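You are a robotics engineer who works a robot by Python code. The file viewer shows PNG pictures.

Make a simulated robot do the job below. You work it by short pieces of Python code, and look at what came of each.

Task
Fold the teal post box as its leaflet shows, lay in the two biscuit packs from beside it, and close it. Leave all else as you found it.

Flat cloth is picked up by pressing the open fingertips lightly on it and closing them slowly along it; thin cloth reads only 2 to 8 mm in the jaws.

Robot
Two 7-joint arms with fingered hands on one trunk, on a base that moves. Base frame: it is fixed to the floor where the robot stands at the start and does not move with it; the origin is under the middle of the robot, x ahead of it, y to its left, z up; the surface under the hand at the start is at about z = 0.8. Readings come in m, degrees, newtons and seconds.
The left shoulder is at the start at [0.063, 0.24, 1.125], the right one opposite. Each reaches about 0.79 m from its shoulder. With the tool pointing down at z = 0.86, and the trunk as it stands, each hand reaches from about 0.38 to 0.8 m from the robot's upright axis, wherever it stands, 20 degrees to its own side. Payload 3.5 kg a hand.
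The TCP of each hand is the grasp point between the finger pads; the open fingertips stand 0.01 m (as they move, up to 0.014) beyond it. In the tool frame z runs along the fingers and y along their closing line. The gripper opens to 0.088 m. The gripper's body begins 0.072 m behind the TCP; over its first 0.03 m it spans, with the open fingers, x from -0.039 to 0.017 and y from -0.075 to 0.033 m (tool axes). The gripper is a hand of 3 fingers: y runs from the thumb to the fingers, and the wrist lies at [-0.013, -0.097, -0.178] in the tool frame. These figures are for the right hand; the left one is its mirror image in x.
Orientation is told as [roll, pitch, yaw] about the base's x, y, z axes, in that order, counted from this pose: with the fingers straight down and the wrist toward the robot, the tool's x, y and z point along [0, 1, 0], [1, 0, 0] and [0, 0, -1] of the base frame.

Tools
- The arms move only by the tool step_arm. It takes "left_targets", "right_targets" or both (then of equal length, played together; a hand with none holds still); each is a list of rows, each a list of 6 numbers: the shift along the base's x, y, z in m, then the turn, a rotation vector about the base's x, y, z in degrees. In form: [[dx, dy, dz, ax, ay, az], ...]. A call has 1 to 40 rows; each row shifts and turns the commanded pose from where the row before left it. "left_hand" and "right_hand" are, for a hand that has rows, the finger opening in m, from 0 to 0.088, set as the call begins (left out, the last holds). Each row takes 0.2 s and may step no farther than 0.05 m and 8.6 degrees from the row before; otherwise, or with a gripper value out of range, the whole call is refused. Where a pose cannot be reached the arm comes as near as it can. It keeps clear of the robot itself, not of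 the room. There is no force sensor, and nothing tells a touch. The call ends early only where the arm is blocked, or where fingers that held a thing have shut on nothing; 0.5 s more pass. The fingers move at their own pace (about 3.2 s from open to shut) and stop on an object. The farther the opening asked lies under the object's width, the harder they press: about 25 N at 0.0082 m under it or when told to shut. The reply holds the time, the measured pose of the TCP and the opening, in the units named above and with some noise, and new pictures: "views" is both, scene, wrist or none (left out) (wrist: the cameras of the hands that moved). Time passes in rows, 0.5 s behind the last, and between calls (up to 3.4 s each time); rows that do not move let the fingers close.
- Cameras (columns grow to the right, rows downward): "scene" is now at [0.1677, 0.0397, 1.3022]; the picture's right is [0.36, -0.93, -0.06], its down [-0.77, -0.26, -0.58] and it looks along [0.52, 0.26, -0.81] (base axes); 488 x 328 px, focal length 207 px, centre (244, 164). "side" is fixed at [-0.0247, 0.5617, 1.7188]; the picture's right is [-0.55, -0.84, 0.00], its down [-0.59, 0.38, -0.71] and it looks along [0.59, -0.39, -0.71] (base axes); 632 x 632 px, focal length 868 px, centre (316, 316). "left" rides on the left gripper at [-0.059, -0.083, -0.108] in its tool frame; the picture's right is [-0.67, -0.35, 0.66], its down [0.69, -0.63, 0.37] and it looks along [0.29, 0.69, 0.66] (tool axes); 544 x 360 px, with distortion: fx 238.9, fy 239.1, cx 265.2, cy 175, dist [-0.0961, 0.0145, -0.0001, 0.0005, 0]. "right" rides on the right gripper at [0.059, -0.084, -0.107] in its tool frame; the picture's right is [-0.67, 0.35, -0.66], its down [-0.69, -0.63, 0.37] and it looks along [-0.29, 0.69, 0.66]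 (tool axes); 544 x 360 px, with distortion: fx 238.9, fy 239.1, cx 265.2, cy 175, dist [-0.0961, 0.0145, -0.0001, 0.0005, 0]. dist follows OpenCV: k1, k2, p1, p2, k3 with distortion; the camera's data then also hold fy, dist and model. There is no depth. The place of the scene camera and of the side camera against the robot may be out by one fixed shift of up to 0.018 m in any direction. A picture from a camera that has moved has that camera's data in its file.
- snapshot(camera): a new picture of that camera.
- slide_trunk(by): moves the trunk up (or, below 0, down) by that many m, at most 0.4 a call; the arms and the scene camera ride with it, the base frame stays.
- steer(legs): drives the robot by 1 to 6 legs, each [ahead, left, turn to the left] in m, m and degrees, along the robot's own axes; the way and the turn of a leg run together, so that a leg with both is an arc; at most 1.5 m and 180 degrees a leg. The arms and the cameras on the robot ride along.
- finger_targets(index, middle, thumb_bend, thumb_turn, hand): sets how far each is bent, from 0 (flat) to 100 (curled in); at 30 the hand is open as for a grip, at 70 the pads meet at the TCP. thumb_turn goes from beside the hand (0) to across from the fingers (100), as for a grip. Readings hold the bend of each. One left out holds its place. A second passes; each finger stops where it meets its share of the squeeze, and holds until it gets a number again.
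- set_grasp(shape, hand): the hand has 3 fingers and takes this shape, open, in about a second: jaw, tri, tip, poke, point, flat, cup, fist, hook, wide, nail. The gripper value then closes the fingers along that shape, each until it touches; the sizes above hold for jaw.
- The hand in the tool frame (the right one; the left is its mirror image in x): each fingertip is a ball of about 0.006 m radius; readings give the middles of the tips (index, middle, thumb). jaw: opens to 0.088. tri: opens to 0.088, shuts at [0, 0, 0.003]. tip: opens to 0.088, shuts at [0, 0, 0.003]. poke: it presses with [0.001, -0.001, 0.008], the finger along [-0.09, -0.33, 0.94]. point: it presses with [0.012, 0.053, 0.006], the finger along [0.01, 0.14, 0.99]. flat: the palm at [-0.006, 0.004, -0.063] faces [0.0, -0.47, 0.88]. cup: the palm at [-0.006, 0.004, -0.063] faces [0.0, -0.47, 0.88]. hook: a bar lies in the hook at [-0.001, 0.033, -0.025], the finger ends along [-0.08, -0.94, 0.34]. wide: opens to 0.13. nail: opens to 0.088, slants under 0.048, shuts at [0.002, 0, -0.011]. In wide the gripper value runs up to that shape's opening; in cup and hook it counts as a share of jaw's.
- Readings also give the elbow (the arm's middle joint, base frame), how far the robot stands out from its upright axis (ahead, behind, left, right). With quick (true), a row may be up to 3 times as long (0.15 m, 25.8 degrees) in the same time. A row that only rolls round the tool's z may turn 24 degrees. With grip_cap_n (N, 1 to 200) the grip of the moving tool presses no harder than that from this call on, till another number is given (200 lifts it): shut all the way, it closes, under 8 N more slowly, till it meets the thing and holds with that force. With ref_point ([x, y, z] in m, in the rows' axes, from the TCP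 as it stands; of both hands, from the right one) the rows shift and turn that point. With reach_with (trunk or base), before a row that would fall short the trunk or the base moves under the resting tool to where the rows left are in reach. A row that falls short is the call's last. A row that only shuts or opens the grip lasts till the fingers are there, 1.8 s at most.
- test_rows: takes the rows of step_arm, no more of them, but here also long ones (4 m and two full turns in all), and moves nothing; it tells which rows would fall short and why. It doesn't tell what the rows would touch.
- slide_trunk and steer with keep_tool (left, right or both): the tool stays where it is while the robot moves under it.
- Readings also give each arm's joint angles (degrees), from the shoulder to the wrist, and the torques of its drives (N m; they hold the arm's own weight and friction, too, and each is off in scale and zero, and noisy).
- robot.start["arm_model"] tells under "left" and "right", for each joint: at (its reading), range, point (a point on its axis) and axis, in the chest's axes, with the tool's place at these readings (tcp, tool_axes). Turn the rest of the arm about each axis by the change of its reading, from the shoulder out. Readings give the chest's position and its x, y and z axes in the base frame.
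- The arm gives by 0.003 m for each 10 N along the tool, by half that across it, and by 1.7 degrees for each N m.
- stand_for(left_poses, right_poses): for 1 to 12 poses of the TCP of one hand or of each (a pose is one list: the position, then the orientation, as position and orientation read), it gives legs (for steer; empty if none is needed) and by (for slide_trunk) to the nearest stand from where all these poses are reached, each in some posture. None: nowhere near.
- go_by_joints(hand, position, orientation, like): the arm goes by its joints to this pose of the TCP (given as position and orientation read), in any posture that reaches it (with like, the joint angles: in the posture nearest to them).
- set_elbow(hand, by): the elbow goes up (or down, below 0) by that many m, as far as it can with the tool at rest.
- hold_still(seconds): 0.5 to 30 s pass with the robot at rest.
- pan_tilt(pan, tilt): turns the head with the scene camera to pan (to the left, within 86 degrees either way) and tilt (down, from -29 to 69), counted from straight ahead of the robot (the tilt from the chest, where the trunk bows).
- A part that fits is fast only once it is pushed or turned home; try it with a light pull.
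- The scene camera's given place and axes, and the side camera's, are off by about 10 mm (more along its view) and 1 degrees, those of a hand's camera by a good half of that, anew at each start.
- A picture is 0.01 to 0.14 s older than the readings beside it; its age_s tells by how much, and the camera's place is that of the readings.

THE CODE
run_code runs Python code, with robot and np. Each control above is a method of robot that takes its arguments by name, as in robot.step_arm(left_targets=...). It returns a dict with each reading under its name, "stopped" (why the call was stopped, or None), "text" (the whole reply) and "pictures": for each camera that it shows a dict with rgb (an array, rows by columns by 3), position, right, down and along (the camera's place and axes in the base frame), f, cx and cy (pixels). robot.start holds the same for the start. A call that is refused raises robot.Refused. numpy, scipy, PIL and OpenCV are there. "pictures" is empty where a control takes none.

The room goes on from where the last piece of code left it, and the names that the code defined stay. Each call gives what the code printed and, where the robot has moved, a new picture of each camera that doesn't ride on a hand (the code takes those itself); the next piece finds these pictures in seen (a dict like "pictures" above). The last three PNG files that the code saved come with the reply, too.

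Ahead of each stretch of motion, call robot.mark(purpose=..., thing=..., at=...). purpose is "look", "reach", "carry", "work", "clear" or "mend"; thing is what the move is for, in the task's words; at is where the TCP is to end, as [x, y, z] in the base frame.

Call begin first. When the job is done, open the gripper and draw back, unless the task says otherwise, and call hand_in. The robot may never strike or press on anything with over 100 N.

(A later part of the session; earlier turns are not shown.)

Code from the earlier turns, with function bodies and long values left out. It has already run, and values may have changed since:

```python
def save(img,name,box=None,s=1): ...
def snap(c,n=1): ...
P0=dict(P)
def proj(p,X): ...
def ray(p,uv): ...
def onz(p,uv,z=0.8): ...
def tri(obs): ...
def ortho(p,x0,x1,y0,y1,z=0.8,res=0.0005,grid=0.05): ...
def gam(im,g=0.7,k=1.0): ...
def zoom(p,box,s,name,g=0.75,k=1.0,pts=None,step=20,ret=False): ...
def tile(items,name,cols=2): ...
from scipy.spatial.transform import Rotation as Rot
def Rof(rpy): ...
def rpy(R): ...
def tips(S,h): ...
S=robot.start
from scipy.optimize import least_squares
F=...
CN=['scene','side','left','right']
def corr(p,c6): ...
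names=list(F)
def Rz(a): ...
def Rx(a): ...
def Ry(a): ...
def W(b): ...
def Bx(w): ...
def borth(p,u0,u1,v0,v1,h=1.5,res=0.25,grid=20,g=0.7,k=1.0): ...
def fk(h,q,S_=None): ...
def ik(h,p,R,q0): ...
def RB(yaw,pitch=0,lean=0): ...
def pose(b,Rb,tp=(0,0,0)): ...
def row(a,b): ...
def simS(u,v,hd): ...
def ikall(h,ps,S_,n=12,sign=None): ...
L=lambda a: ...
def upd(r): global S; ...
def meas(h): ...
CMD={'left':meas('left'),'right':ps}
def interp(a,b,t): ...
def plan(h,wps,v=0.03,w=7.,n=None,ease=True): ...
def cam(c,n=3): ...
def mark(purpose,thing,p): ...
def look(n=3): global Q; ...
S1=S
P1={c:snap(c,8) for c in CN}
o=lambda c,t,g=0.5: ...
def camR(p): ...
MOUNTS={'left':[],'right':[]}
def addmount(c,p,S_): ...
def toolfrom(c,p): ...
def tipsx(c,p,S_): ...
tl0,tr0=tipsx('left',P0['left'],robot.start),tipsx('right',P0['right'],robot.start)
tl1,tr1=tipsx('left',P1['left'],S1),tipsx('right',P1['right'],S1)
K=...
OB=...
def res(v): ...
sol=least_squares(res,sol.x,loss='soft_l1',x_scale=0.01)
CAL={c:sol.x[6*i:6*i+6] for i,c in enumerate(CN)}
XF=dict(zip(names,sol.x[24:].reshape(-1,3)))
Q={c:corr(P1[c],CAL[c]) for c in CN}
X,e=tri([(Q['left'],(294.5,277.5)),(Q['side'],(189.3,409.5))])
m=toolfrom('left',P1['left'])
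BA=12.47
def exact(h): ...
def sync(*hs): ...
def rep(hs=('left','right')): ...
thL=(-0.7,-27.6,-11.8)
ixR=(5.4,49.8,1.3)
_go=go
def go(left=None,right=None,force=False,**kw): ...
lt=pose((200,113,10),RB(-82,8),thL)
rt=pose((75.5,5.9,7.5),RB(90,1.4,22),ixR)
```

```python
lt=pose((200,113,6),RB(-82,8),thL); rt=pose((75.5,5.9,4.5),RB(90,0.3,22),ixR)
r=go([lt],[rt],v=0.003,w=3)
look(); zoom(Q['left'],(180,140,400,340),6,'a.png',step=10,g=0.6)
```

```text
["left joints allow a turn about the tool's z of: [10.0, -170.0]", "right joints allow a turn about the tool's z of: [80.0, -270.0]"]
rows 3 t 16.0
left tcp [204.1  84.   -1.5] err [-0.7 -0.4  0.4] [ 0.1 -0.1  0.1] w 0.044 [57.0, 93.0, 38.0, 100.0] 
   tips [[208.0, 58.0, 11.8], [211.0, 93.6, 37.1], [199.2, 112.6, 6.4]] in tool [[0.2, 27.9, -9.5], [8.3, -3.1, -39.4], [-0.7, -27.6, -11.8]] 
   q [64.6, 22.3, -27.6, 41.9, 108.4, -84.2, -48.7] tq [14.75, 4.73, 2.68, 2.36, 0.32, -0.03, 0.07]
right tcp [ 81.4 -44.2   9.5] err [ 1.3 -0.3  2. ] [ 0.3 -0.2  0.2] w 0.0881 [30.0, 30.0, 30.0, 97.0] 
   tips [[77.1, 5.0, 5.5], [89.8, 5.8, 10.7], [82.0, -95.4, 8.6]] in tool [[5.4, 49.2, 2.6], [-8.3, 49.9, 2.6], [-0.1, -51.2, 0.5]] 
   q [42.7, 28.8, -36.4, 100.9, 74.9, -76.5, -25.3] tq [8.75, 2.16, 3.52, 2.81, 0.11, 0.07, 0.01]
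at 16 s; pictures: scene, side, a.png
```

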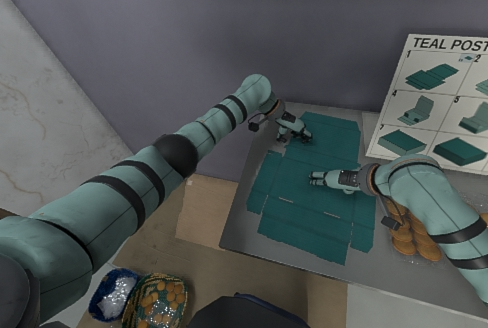

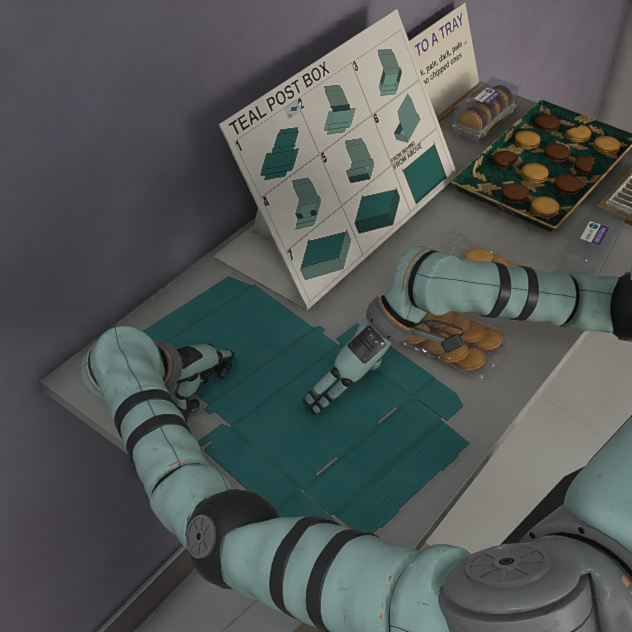

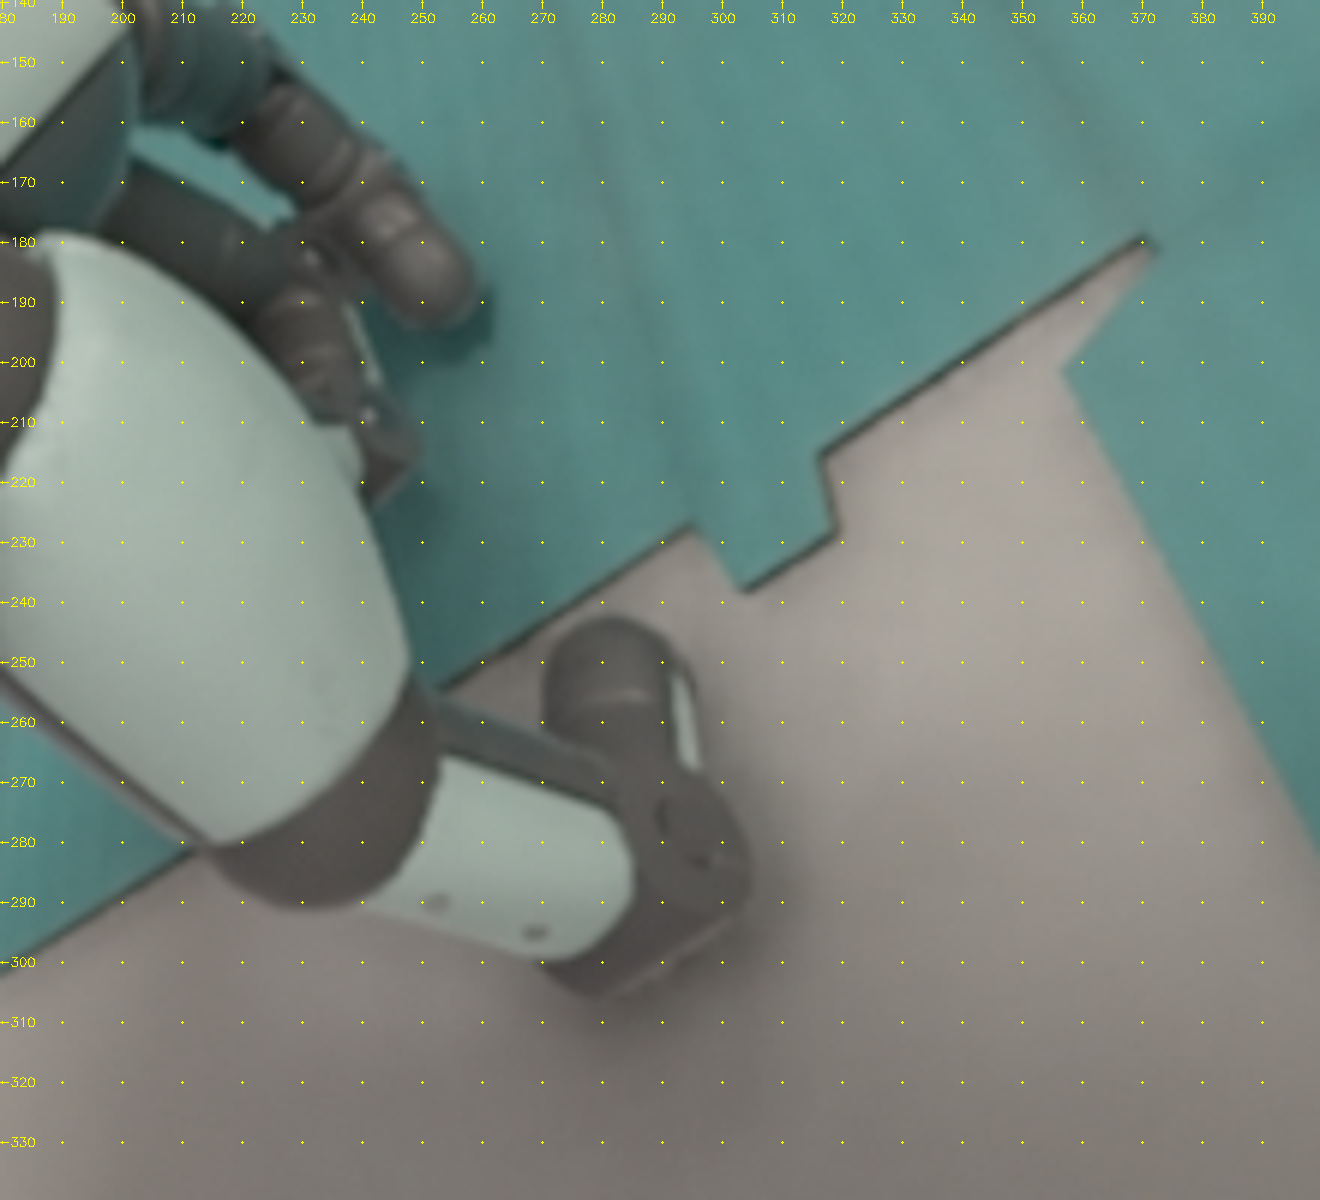

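```python
lt0=pose((200,111,4.6),RB(-82,8),thL); lt=pose((200,102.5,4.6),RB(-82,8),thL); rt=pose((75.5,5.9,3.7),RB(90,0.3,22),ixR)
mark('work','teal post box, back wall',lt)
r=go([lt0,lt],[rt],v=0.002,w=3)
look(); zoom(Q['left'],(180,140,400,340),6,'a.png',step=10,g=0.6,pts=proj(Q['left'],np.array(list(XF.values()))))
```

```text
["left joints allow a turn about the tool's z of: [10.0, -160.0]", "right joints allow a turn about the tool's z of: [80.0, -270.0]"]
rows 7 t 17.9
left tcp [203.   74.6  -0.6] err [-1.7  0.7  2.6] [ 0.2 -0.2  0.1] w 0.0434 [57.0, 93.0, 38.0, 100.0] 
   tips [[206.9, 48.5, 12.6], [209.9, 84.1, 38.0], [198.5, 104.6, 6.4]] in tool [[0.2, 27.9, -9.5], [8.3, -3.1, -39.4], [-0.2, -29.1, -11.1]] 
   q [65.3, 21.1, -28.0, 41.1, 107.5, -83.4, -48.5] tq [13.03, 3.05, 1.68, 1.97, 0.26, -0.03, 0.08]
right tcp [ 79.1 -42.7  12. ] err [-1.   1.2  5.3] [ 0.8 -0.   0.3] w 0.0778 [31.0, 30.0, 38.0, 97.0] 
   tips [[74.9, 6.7, 8.7], [87.4, 7.2, 13.7], [79.9, -92.2, 10.1]] in tool [[5.2, 49.3, 2.5], [-8.3, 49.9, 2.6], [-0.1, -49.5, 1.1]] 
   q [42.7, 28.7, -36.3, 100.8, 74.9, -76.2, -25.5] tq [8.71, 2.94, 2.76, 2.23, -0.26, -0.64, -0.05]
Traceback (most recent call last):
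  File "code19", line 5, in <module>
    look(); zoom(Q['left'],(180,140,400,340),6,'a.png',step=10,g=0.6,pts=proj(Q['left'],np.array(list(XF.values()))))
            ~~~~^^^^^^^^^^^^^^^^^^^^^^^^^^^^^^^^^^^^^^^^^^^^^^^^^^^^^^^^^^^^^^^^^^^^^^^^^^^^^^^^^^^^^^^^^^^^^^^^^^^^^
  File "code3", line 14, in zoom
    if np.all(np.isfinite(q)): cv2.drawMarker(im,f(*q),(255,0,0),0,9,1)
                               ~~~~~~~~~~~~~~^^^^^^^^^^^^^^^^^^^^^^^^^^
cv2.error: OpenCV(4.12.0) :-1: error: (-5:Bad argument) in function 'drawMarker'
> Overload resolution failed:
>  - Can't parse 'position'. Sequence item with index 0 has a wrong type
>  - Can't parse 'position'. Sequence item with index 0 has a wrong type
at 26 s; pictures: scene, side
```

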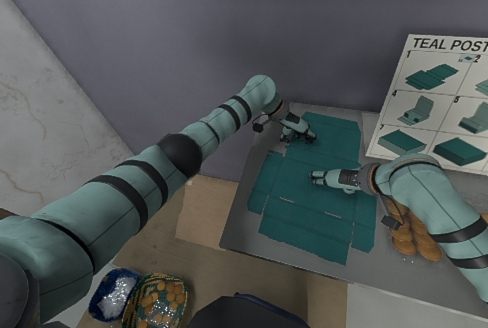

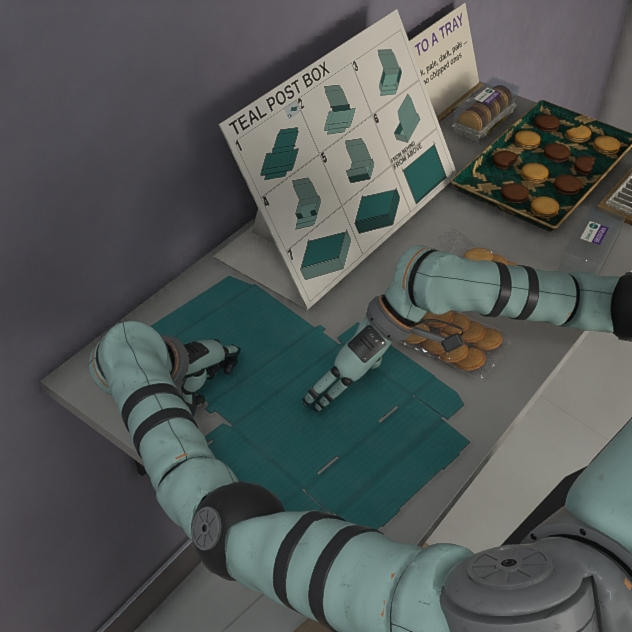

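```python
_zoom=zoom
def zoom(p,box,s,name,pts=None,**kw):
    if pts is not None: pts=[q for q in pts if np.all(np.isfinite(q)) and np.abs(q).max()<2000]
    return _zoom(p,box,s,name,pts=pts,**kw)
XA=np.array(list(XF.values()))
zoom(Q['left'],(180,140,400,340),6,'a.png',step=10,g=0.6,pts=proj(Q['left'],XA))
zoom(Q['side'],(130,265,480,550),4,'b.png',k=1.3,pts=proj(Q['side'],XA))
zoom(Q['right'],(0,0,544,360),2.5,'c.png',pts=proj(Q['right'],XA))
```

```text
at 26 s; pictures: a.png, b.png, c.png
```

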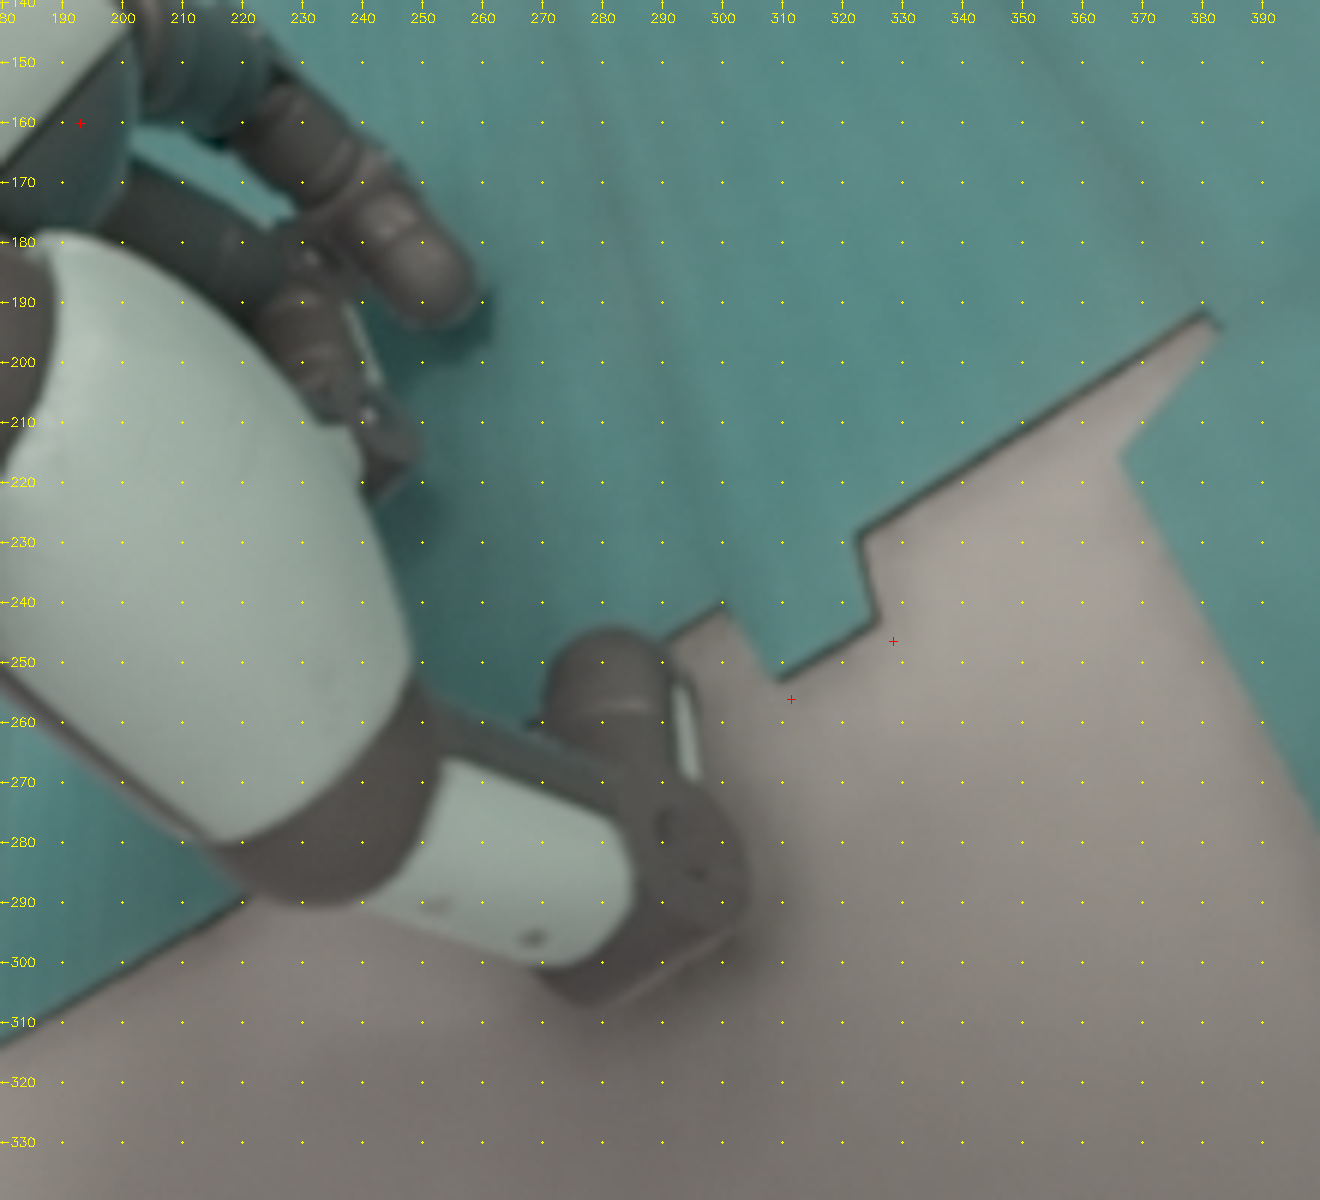

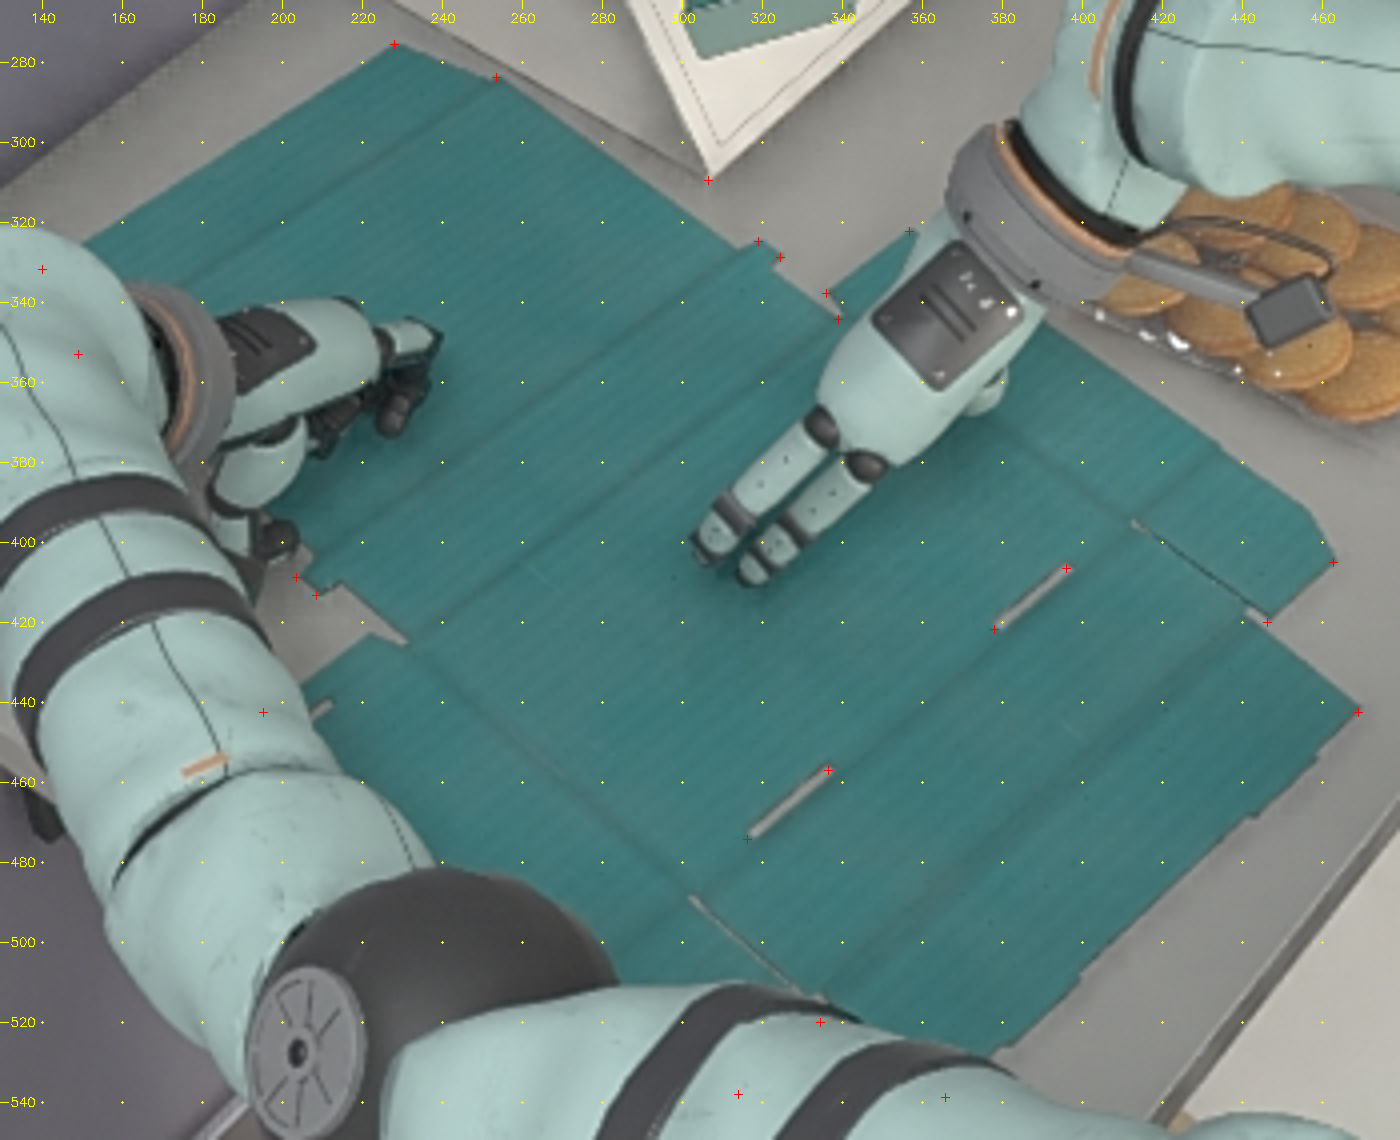

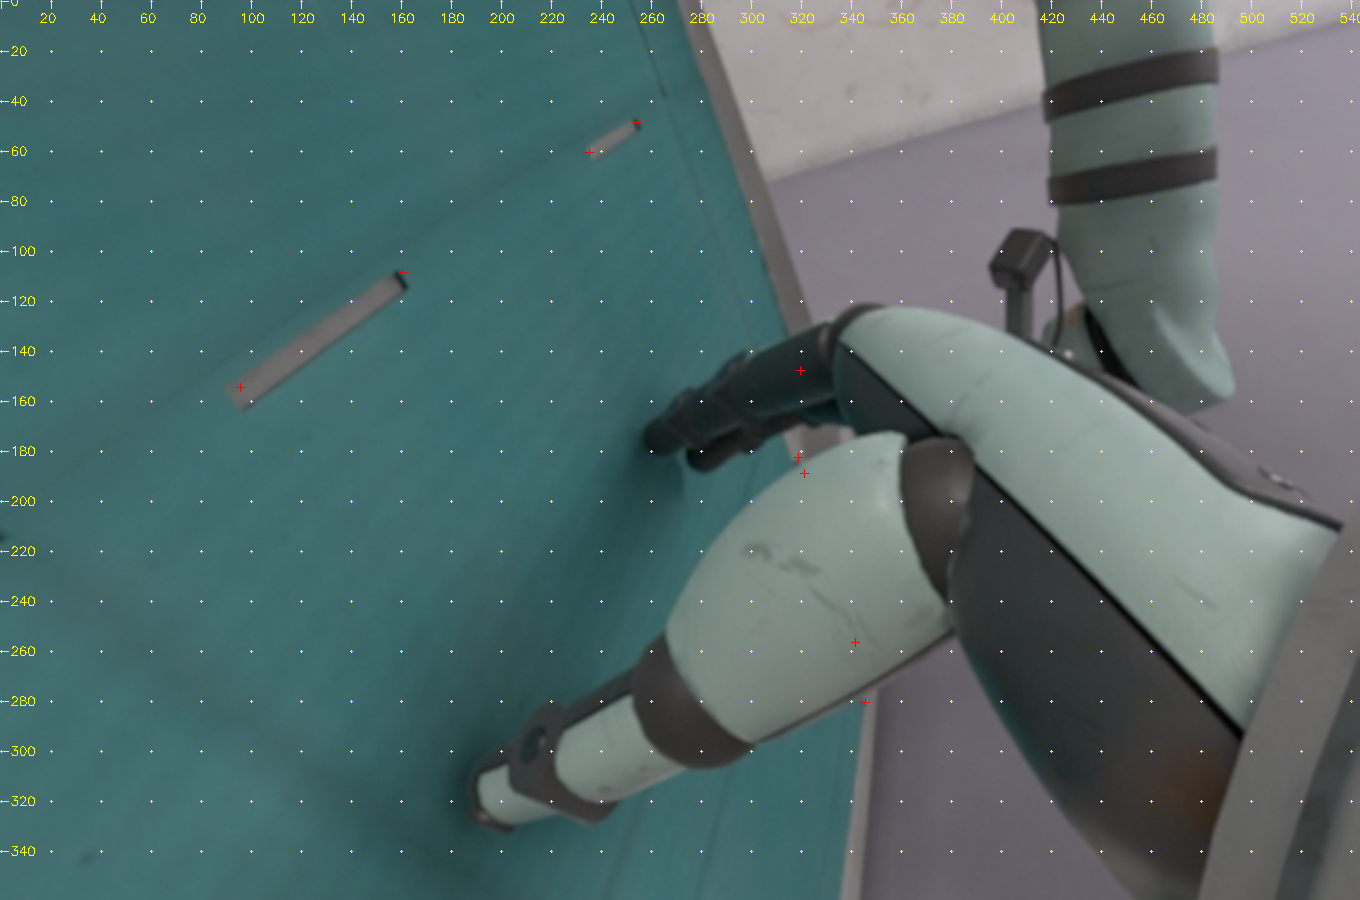

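```python
lt0=pose((200,102,9),RB(-82,12,2),thL); lt=pose((199,101.5,18),RB(-82,19,8),thL)
r=go([lt0,lt],v=0.003,w=3)
look(2); zoom(Q['left'],(180,140,400,340),6,'a.png',step=10,g=0.6,pts=proj(Q['left'],XA))
zoom(Q['side'],(130,265,480,550),4,'b.png',k=1.3,pts=proj(Q['side'],XA))
```

```text
["left joints allow a turn about the tool's z of: [20.0, -200.0]"]
rows 9 t 30.4
left tcp [201.8  72.5  17.9] err [-2.3  0.5  1.3] [0.1 0.5 0.4] w 0.0436 [57.0, 93.0, 38.0, 100.0] 
   tips [[203.0, 49.4, 36.2], [202.9, 89.2, 54.6], [197.1, 102.3, 18.4]] in tool [[0.2, 27.9, -9.5], [8.3, -3.1, -39.4], [-0.2, -28.2, -10.8]] 
   q [56.9, 23.4, -21.3, 52.9, 110.7, -78.2, -56.9] tq [13.82, 5.48, 2.8, 2.98, 0.49, 0.08, 0.15]
at 35 s; pictures: scene, side, a.png, b.png
```

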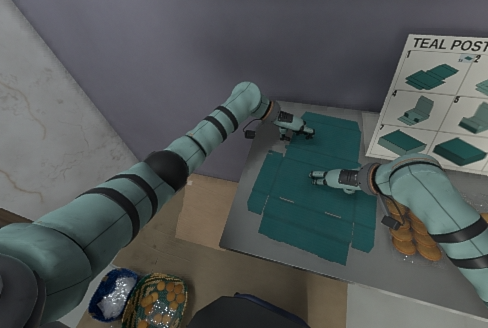

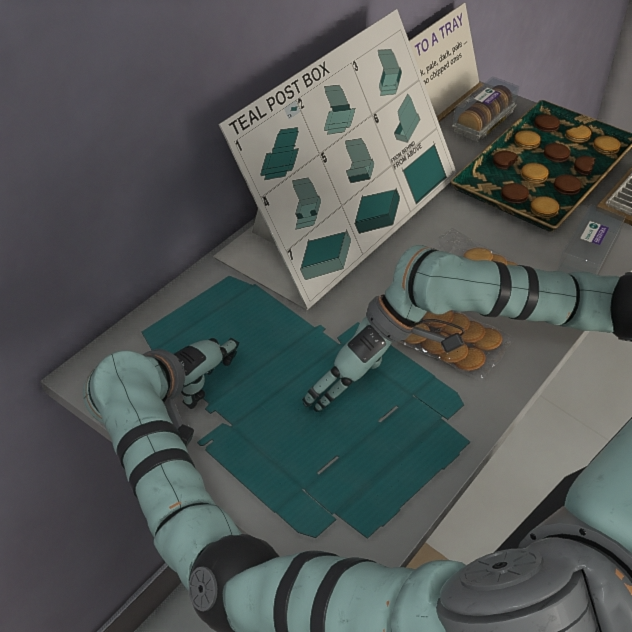

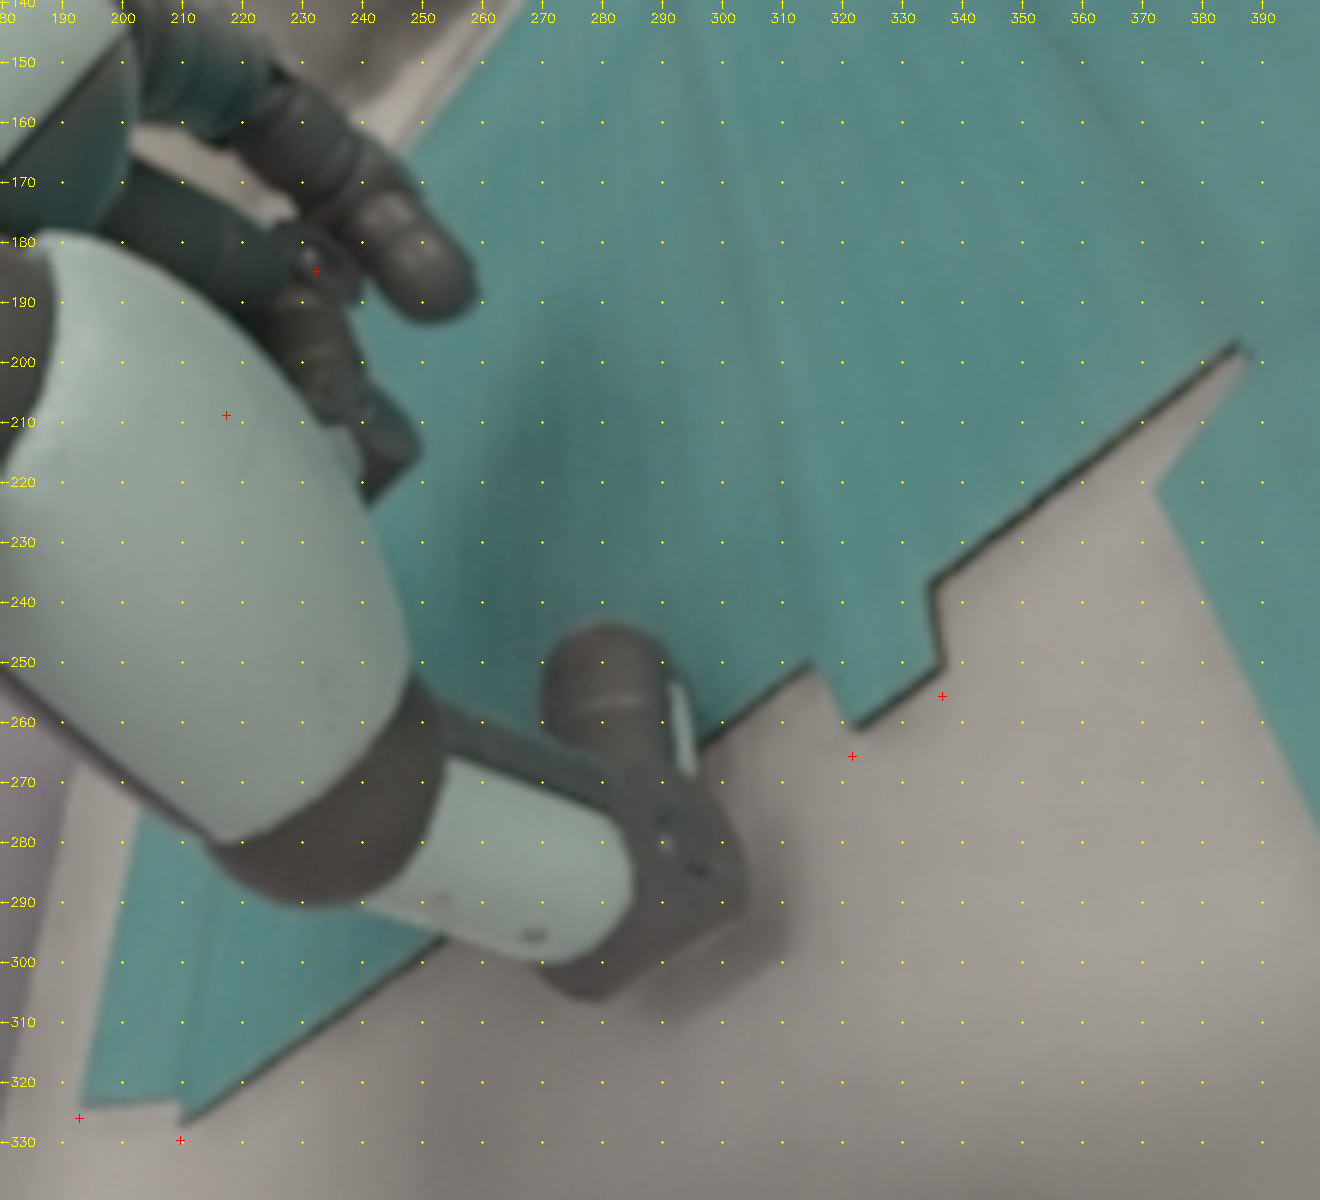

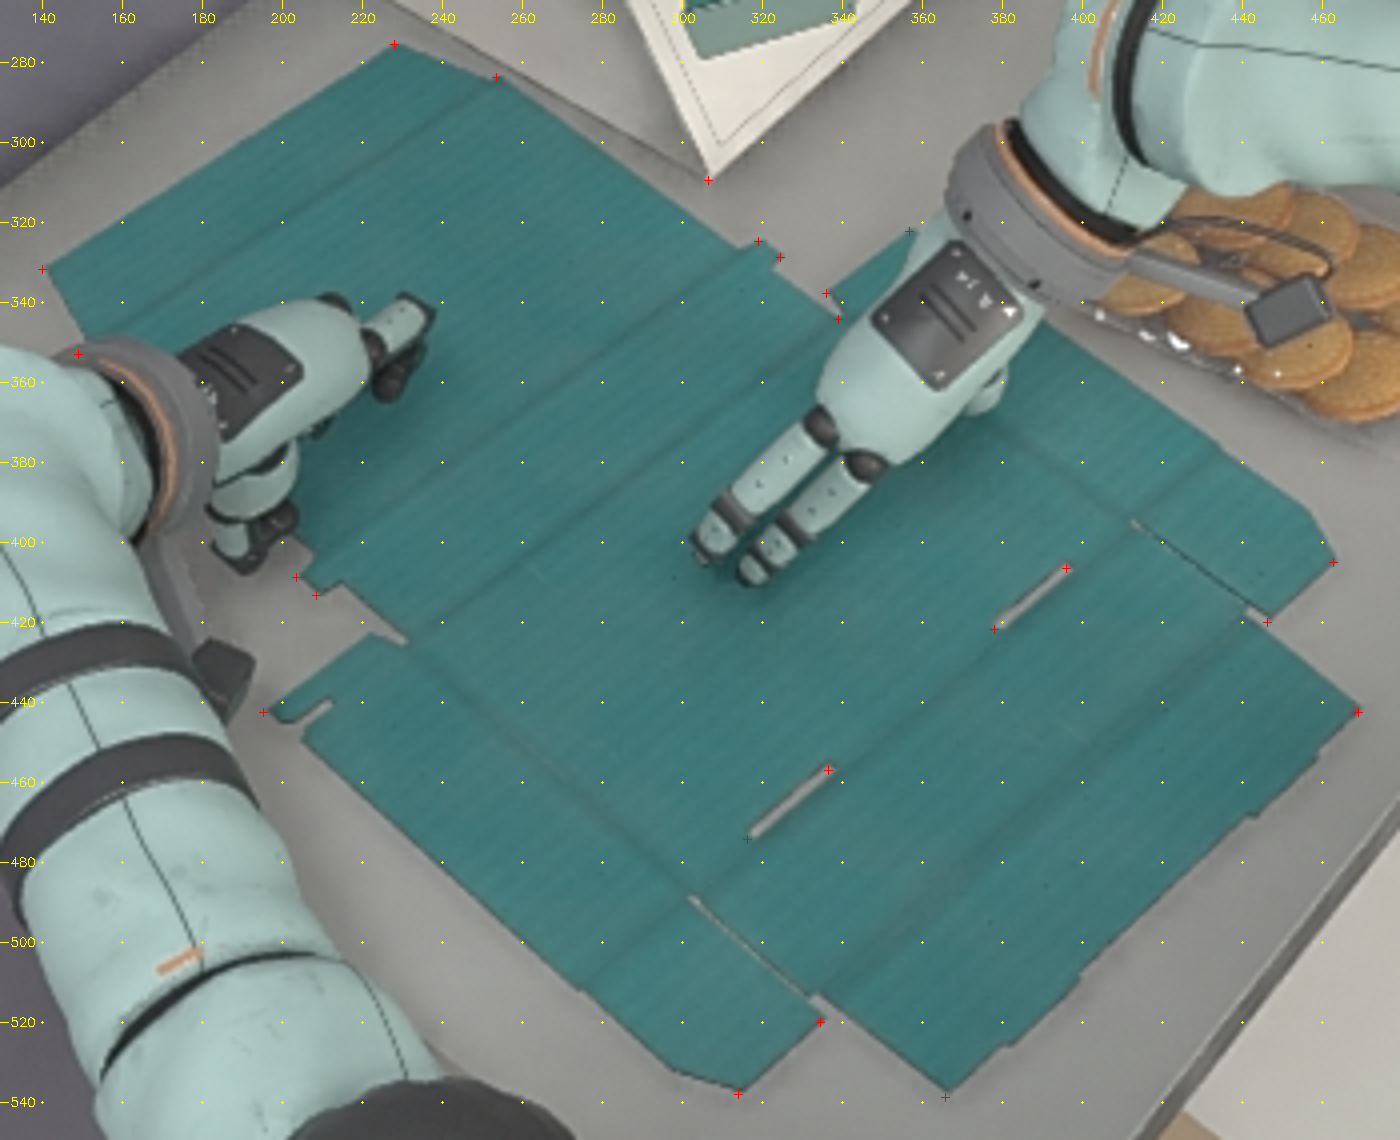

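```python
Q0={c:corr(P0[c],CAL[c]) for c in CN}; Q1={c:corr(P1[c],CAL[c]) for c in CN}
o=dict(step=10,g=0.5)
tile([(Q0['right'],(180,295,230,340),11,o),(Q0['left'],(290,275,340,320),11,o),(Q['right'],(180,295,230,340),11,dict(step=10,g=0.4)),(Q1['left'],(325,85,365,125),13,o),(Q1['right'],(180,295,230,340),11,o),(Q['left'],(300,50,380,125),7,o)],'a.png',cols=3)
for c,uv in(('right',[(188.5,326.8),(206.3,331.3)]),('left',[(324.5,305.5),(310,309.5)])):
    m=toolfrom(c,P0[c])
    def f(v):
        pts=np.array([[v[0],v[1],v[2]],[-v[0],v[1],v[2]]])/1000
        return (proj(Q0[c],m[0]+pts@m[1].T)-uv).ravel()
    s=least_squares(f,[1,-55,6]); print(c,s.x,s.fun)
```

```text
right [  3.9803 -55.9274  -2.1963] [ 1.5156 -2.3735 -1.5309  2.4486]
left [ -4.017  -57.6985   0.4242] [-1.3028 -1.9382  1.3184  1.9896]
at 35 s; pictures: a.png
```

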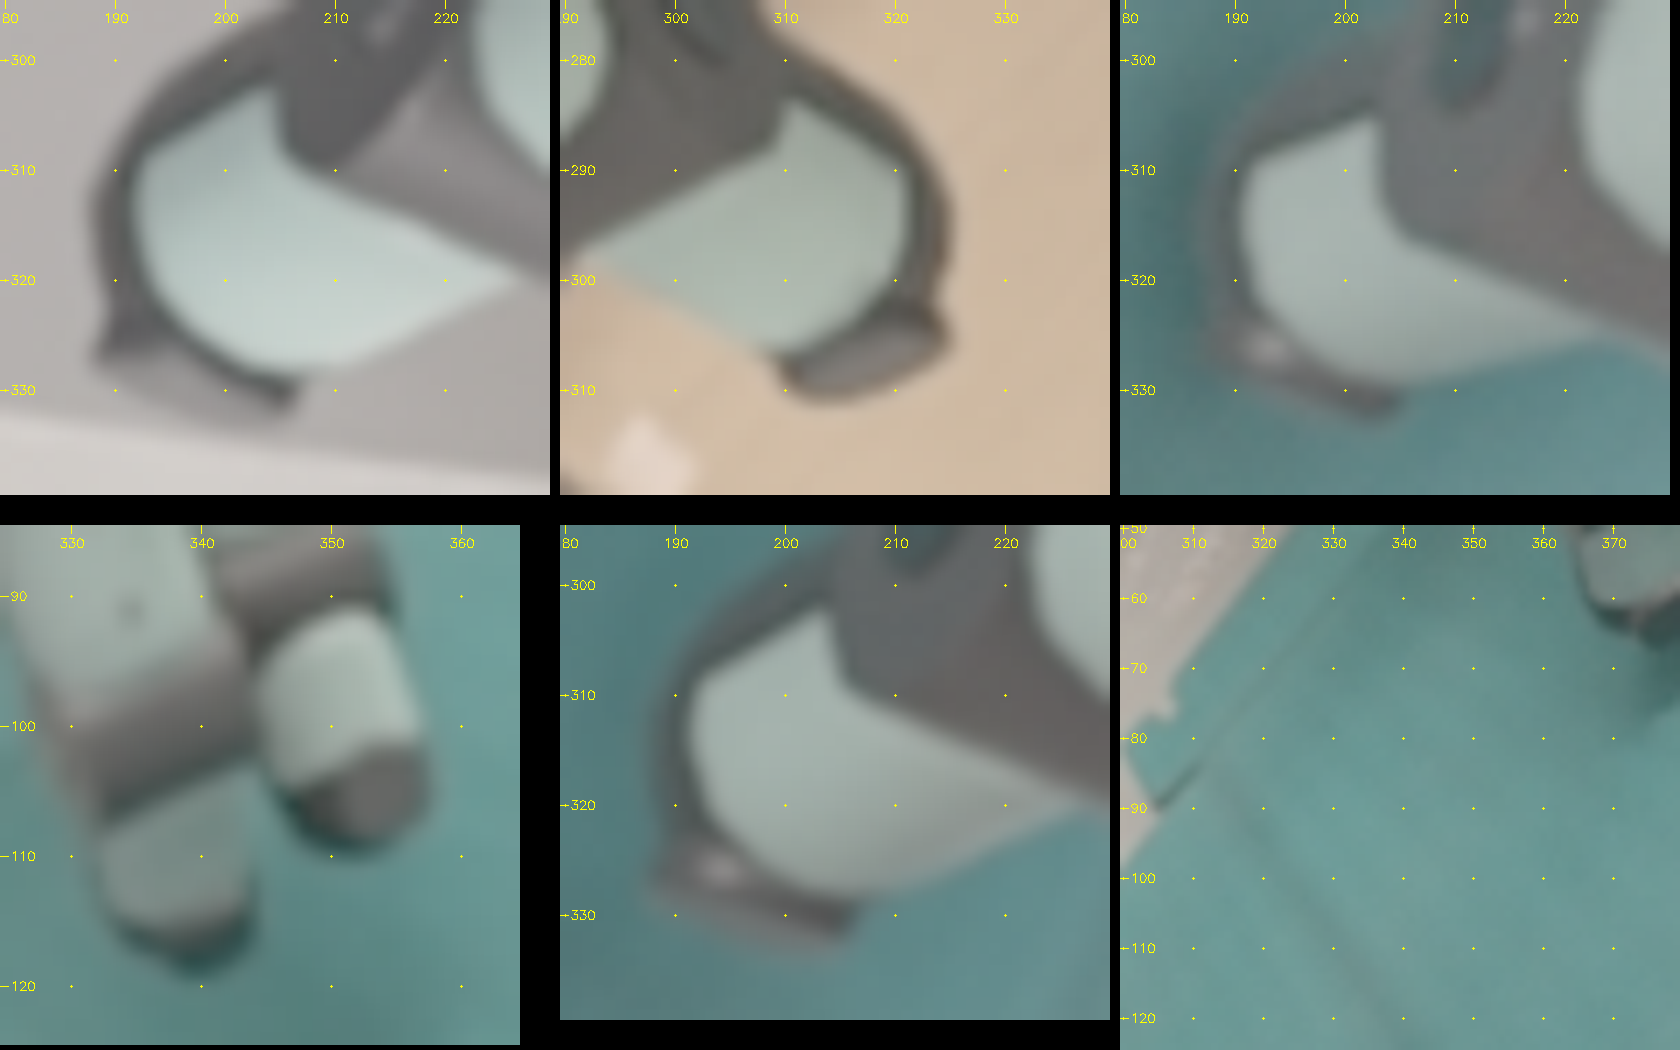

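```python
p=Q['left']; print('edge now',[np.round(Bx(onz(p,uv,0.8008)),1) for uv in[(314.5,250),(297,264),(240,305),(321.5,261.5)]])
mark('mend','teal post box, back wall',pose((201,96,4.8),RB(-82,7),thL))
r=go([pose((200,106,10),RB(-82,9),thL),pose((200,105.5,4.8),RB(-82,7),thL),pose((201,96,4.8),RB(-82,7),thL)],v=0.0025,w=4)
look(2); zoom(Q['left'],(180,140,400,340),6,'a.png',step=10,g=0.6,pts=proj(Q['left'],XA))
zoom(Q['side'],(130,265,480,550),4,'b.png',k=1.3,pts=proj(Q['side'],XA))
```

```text
edge now [array([188.3,  97. ,   0.8]), array([204. ,  97.5,   0.8]), array([269.4,  96.8,   0.8]), array([185.1, 106.6,   0.8])]
["left joints allow a turn about the tool's z of: [10.0, -160.0]"]
rows 15 t 40.0
left tcp [204.   68.   -1.4] err [-1.7  0.4  2.1] [ 0.1 -0.1 -0.1] w 0.0447 [57.0, 93.0, 38.0, 100.0] 
   tips [[207.9, 41.7, 11.4], [211.1, 76.9, 37.3], [199.5, 97.4, 5.8]] in tool [[0.2, 27.9, -9.5], [8.3, -3.1, -39.4], [-0.4, -28.7, -10.8]] 
   q [66.5, 20.0, -28.1, 39.2, 106.5, -83.4, -48.5] tq [13.91, 1.91, 1.64, 2.28, 0.6, 0.06, 0.11]
at 45 s; pictures: scene, side, a.png, b.png
```

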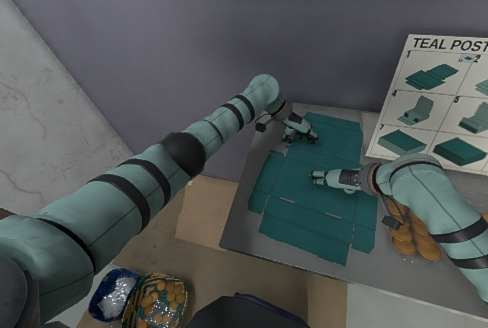

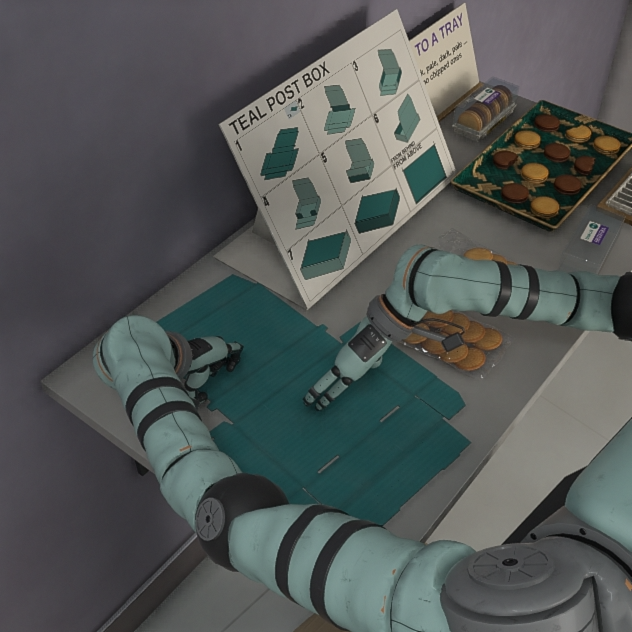

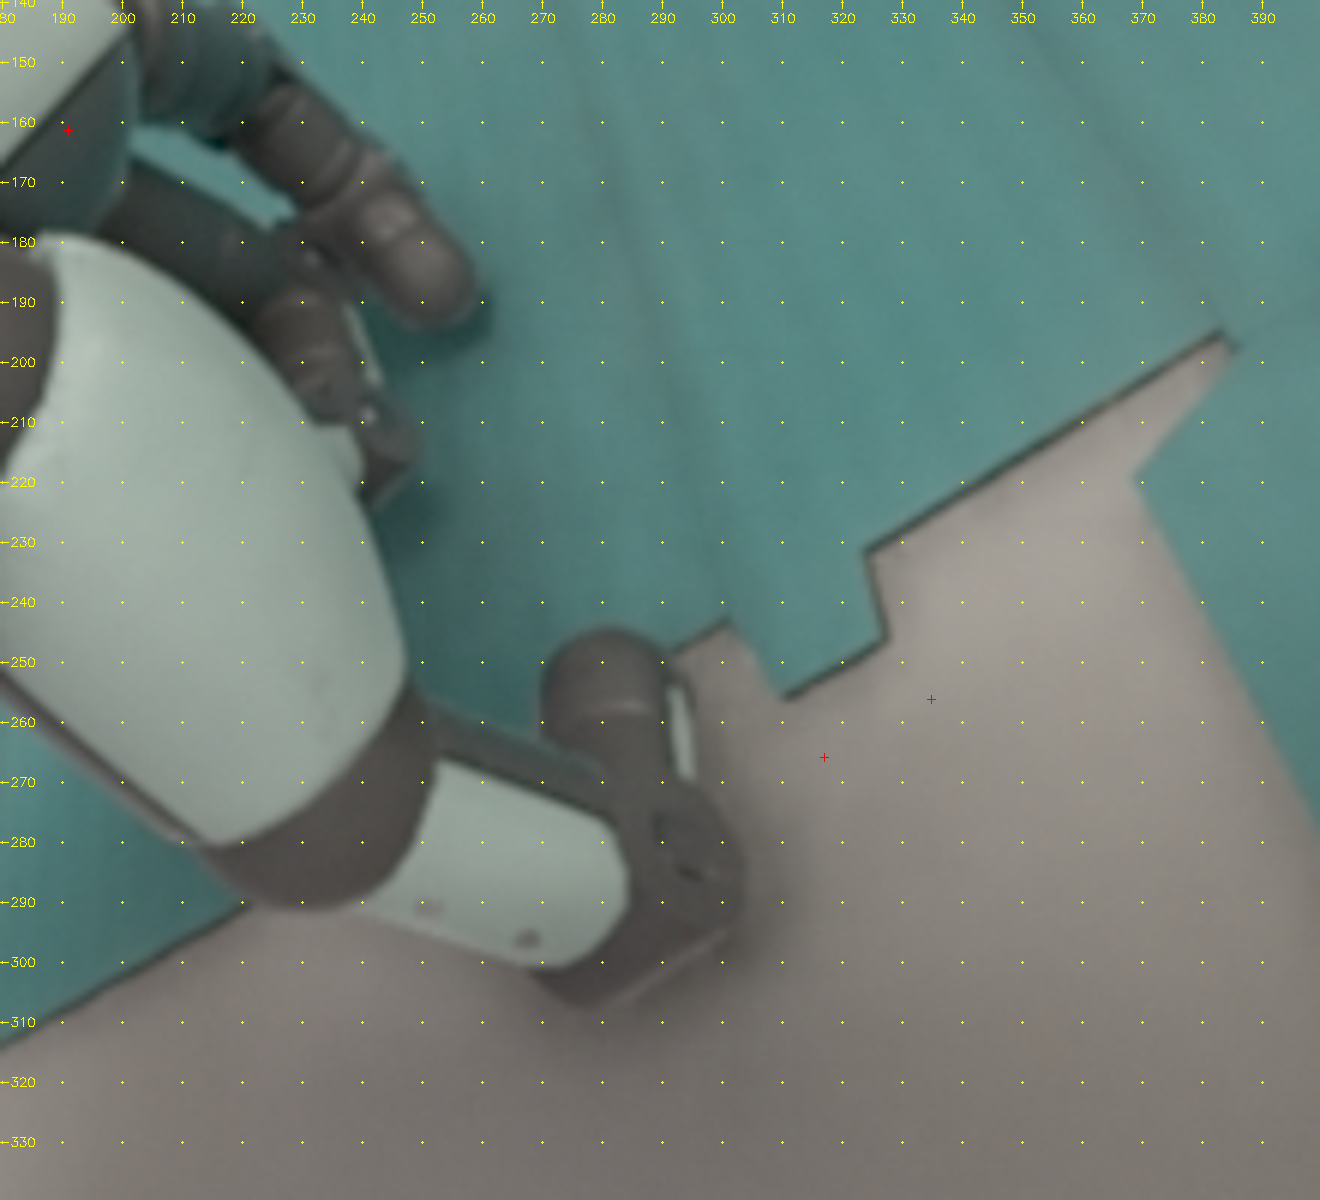

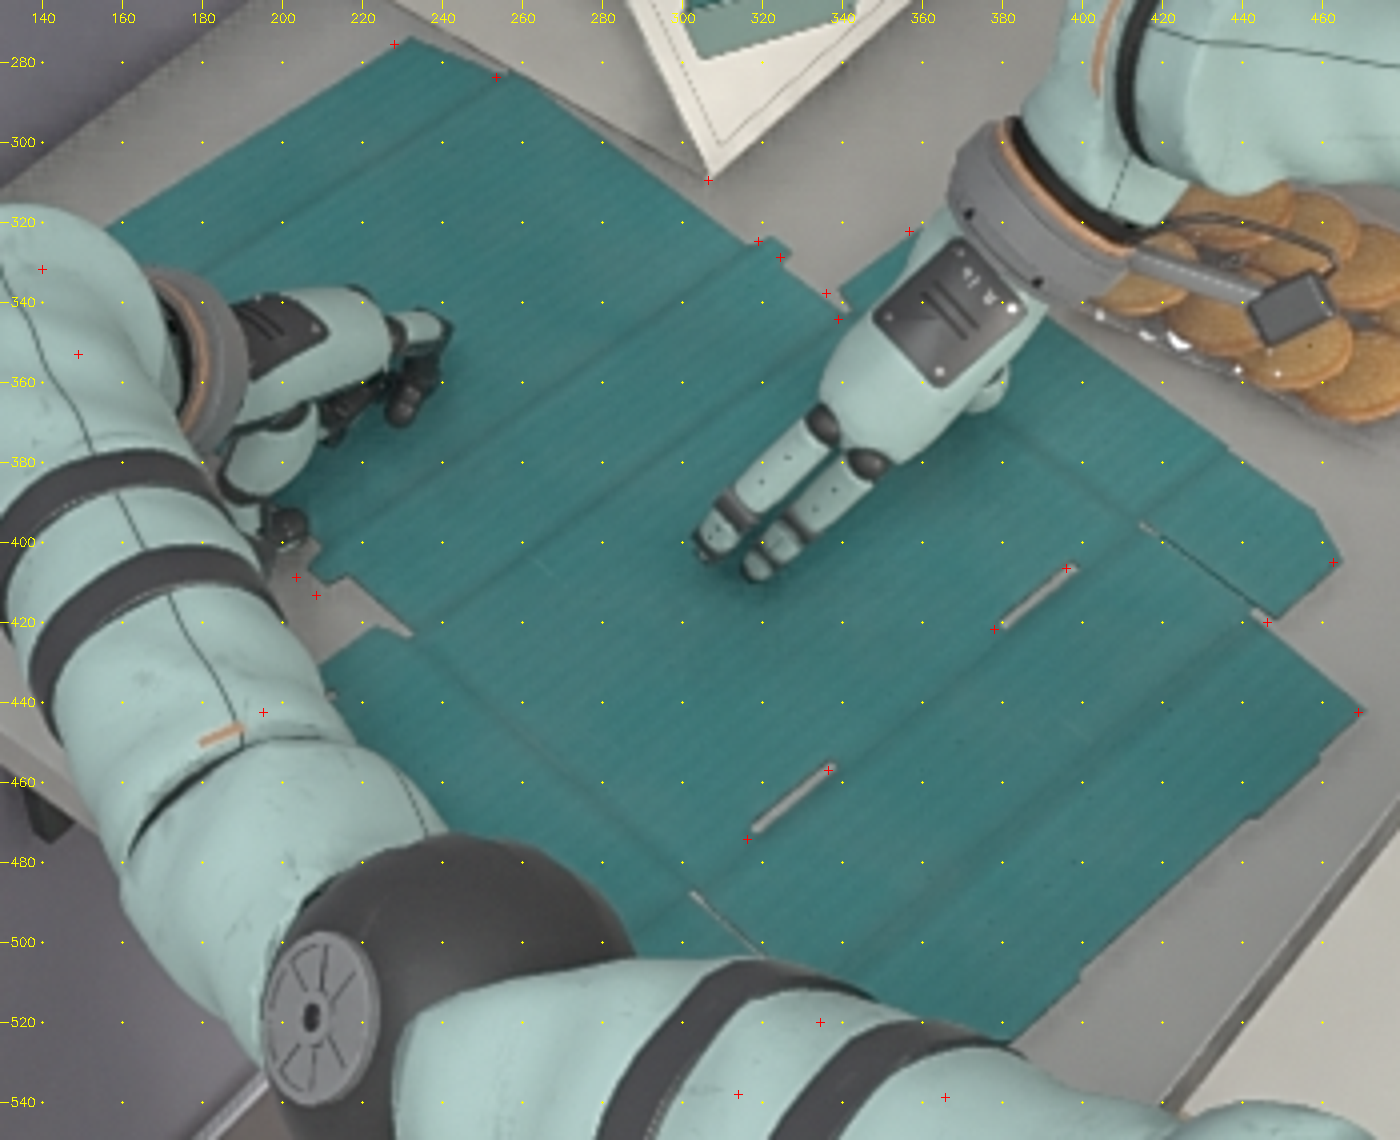

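```python
lt=pose((200.5,96,14),RB(-82,15,4),thL)
mark('work','teal post box, back wall',lt)
r=go([pose((201,96,8),RB(-82,10,1),thL),lt],v=0.002,w=2)
look(2); zoom(Q['left'],(180,140,400,340),6,'a.png',step=10,g=0.6,pts=proj(Q['left'],XA))
zoom(Q['side'],(130,265,480,550),4,'b.png',k=1.3,pts=proj(Q['side'],XA))
```

```text
["left joints allow a turn about the tool's z of: [20.0, -180.0]"]
rows 9 t 48.3
left tcp [204.8  67.5  11.9] err [-0.8  0.8  1.9] [ 0.2 -0.   0.3] w 0.0441 [57.0, 93.0, 38.0, 100.0] 
   tips [[207.4, 43.3, 28.5], [208.5, 81.6, 49.6], [200.4, 98.5, 16.3]] in tool [[0.2, 27.9, -9.5], [8.3, -3.1, -39.4], [0.4, -29.0, -12.5]] 
   q [60.6, 22.0, -23.7, 48.0, 108.7, -80.0, -52.6] tq [14.5, 5.42, 2.98, 2.84, 0.45, 0.12, 0.1]
at 53 s; pictures: scene, side, a.png, b.png
```

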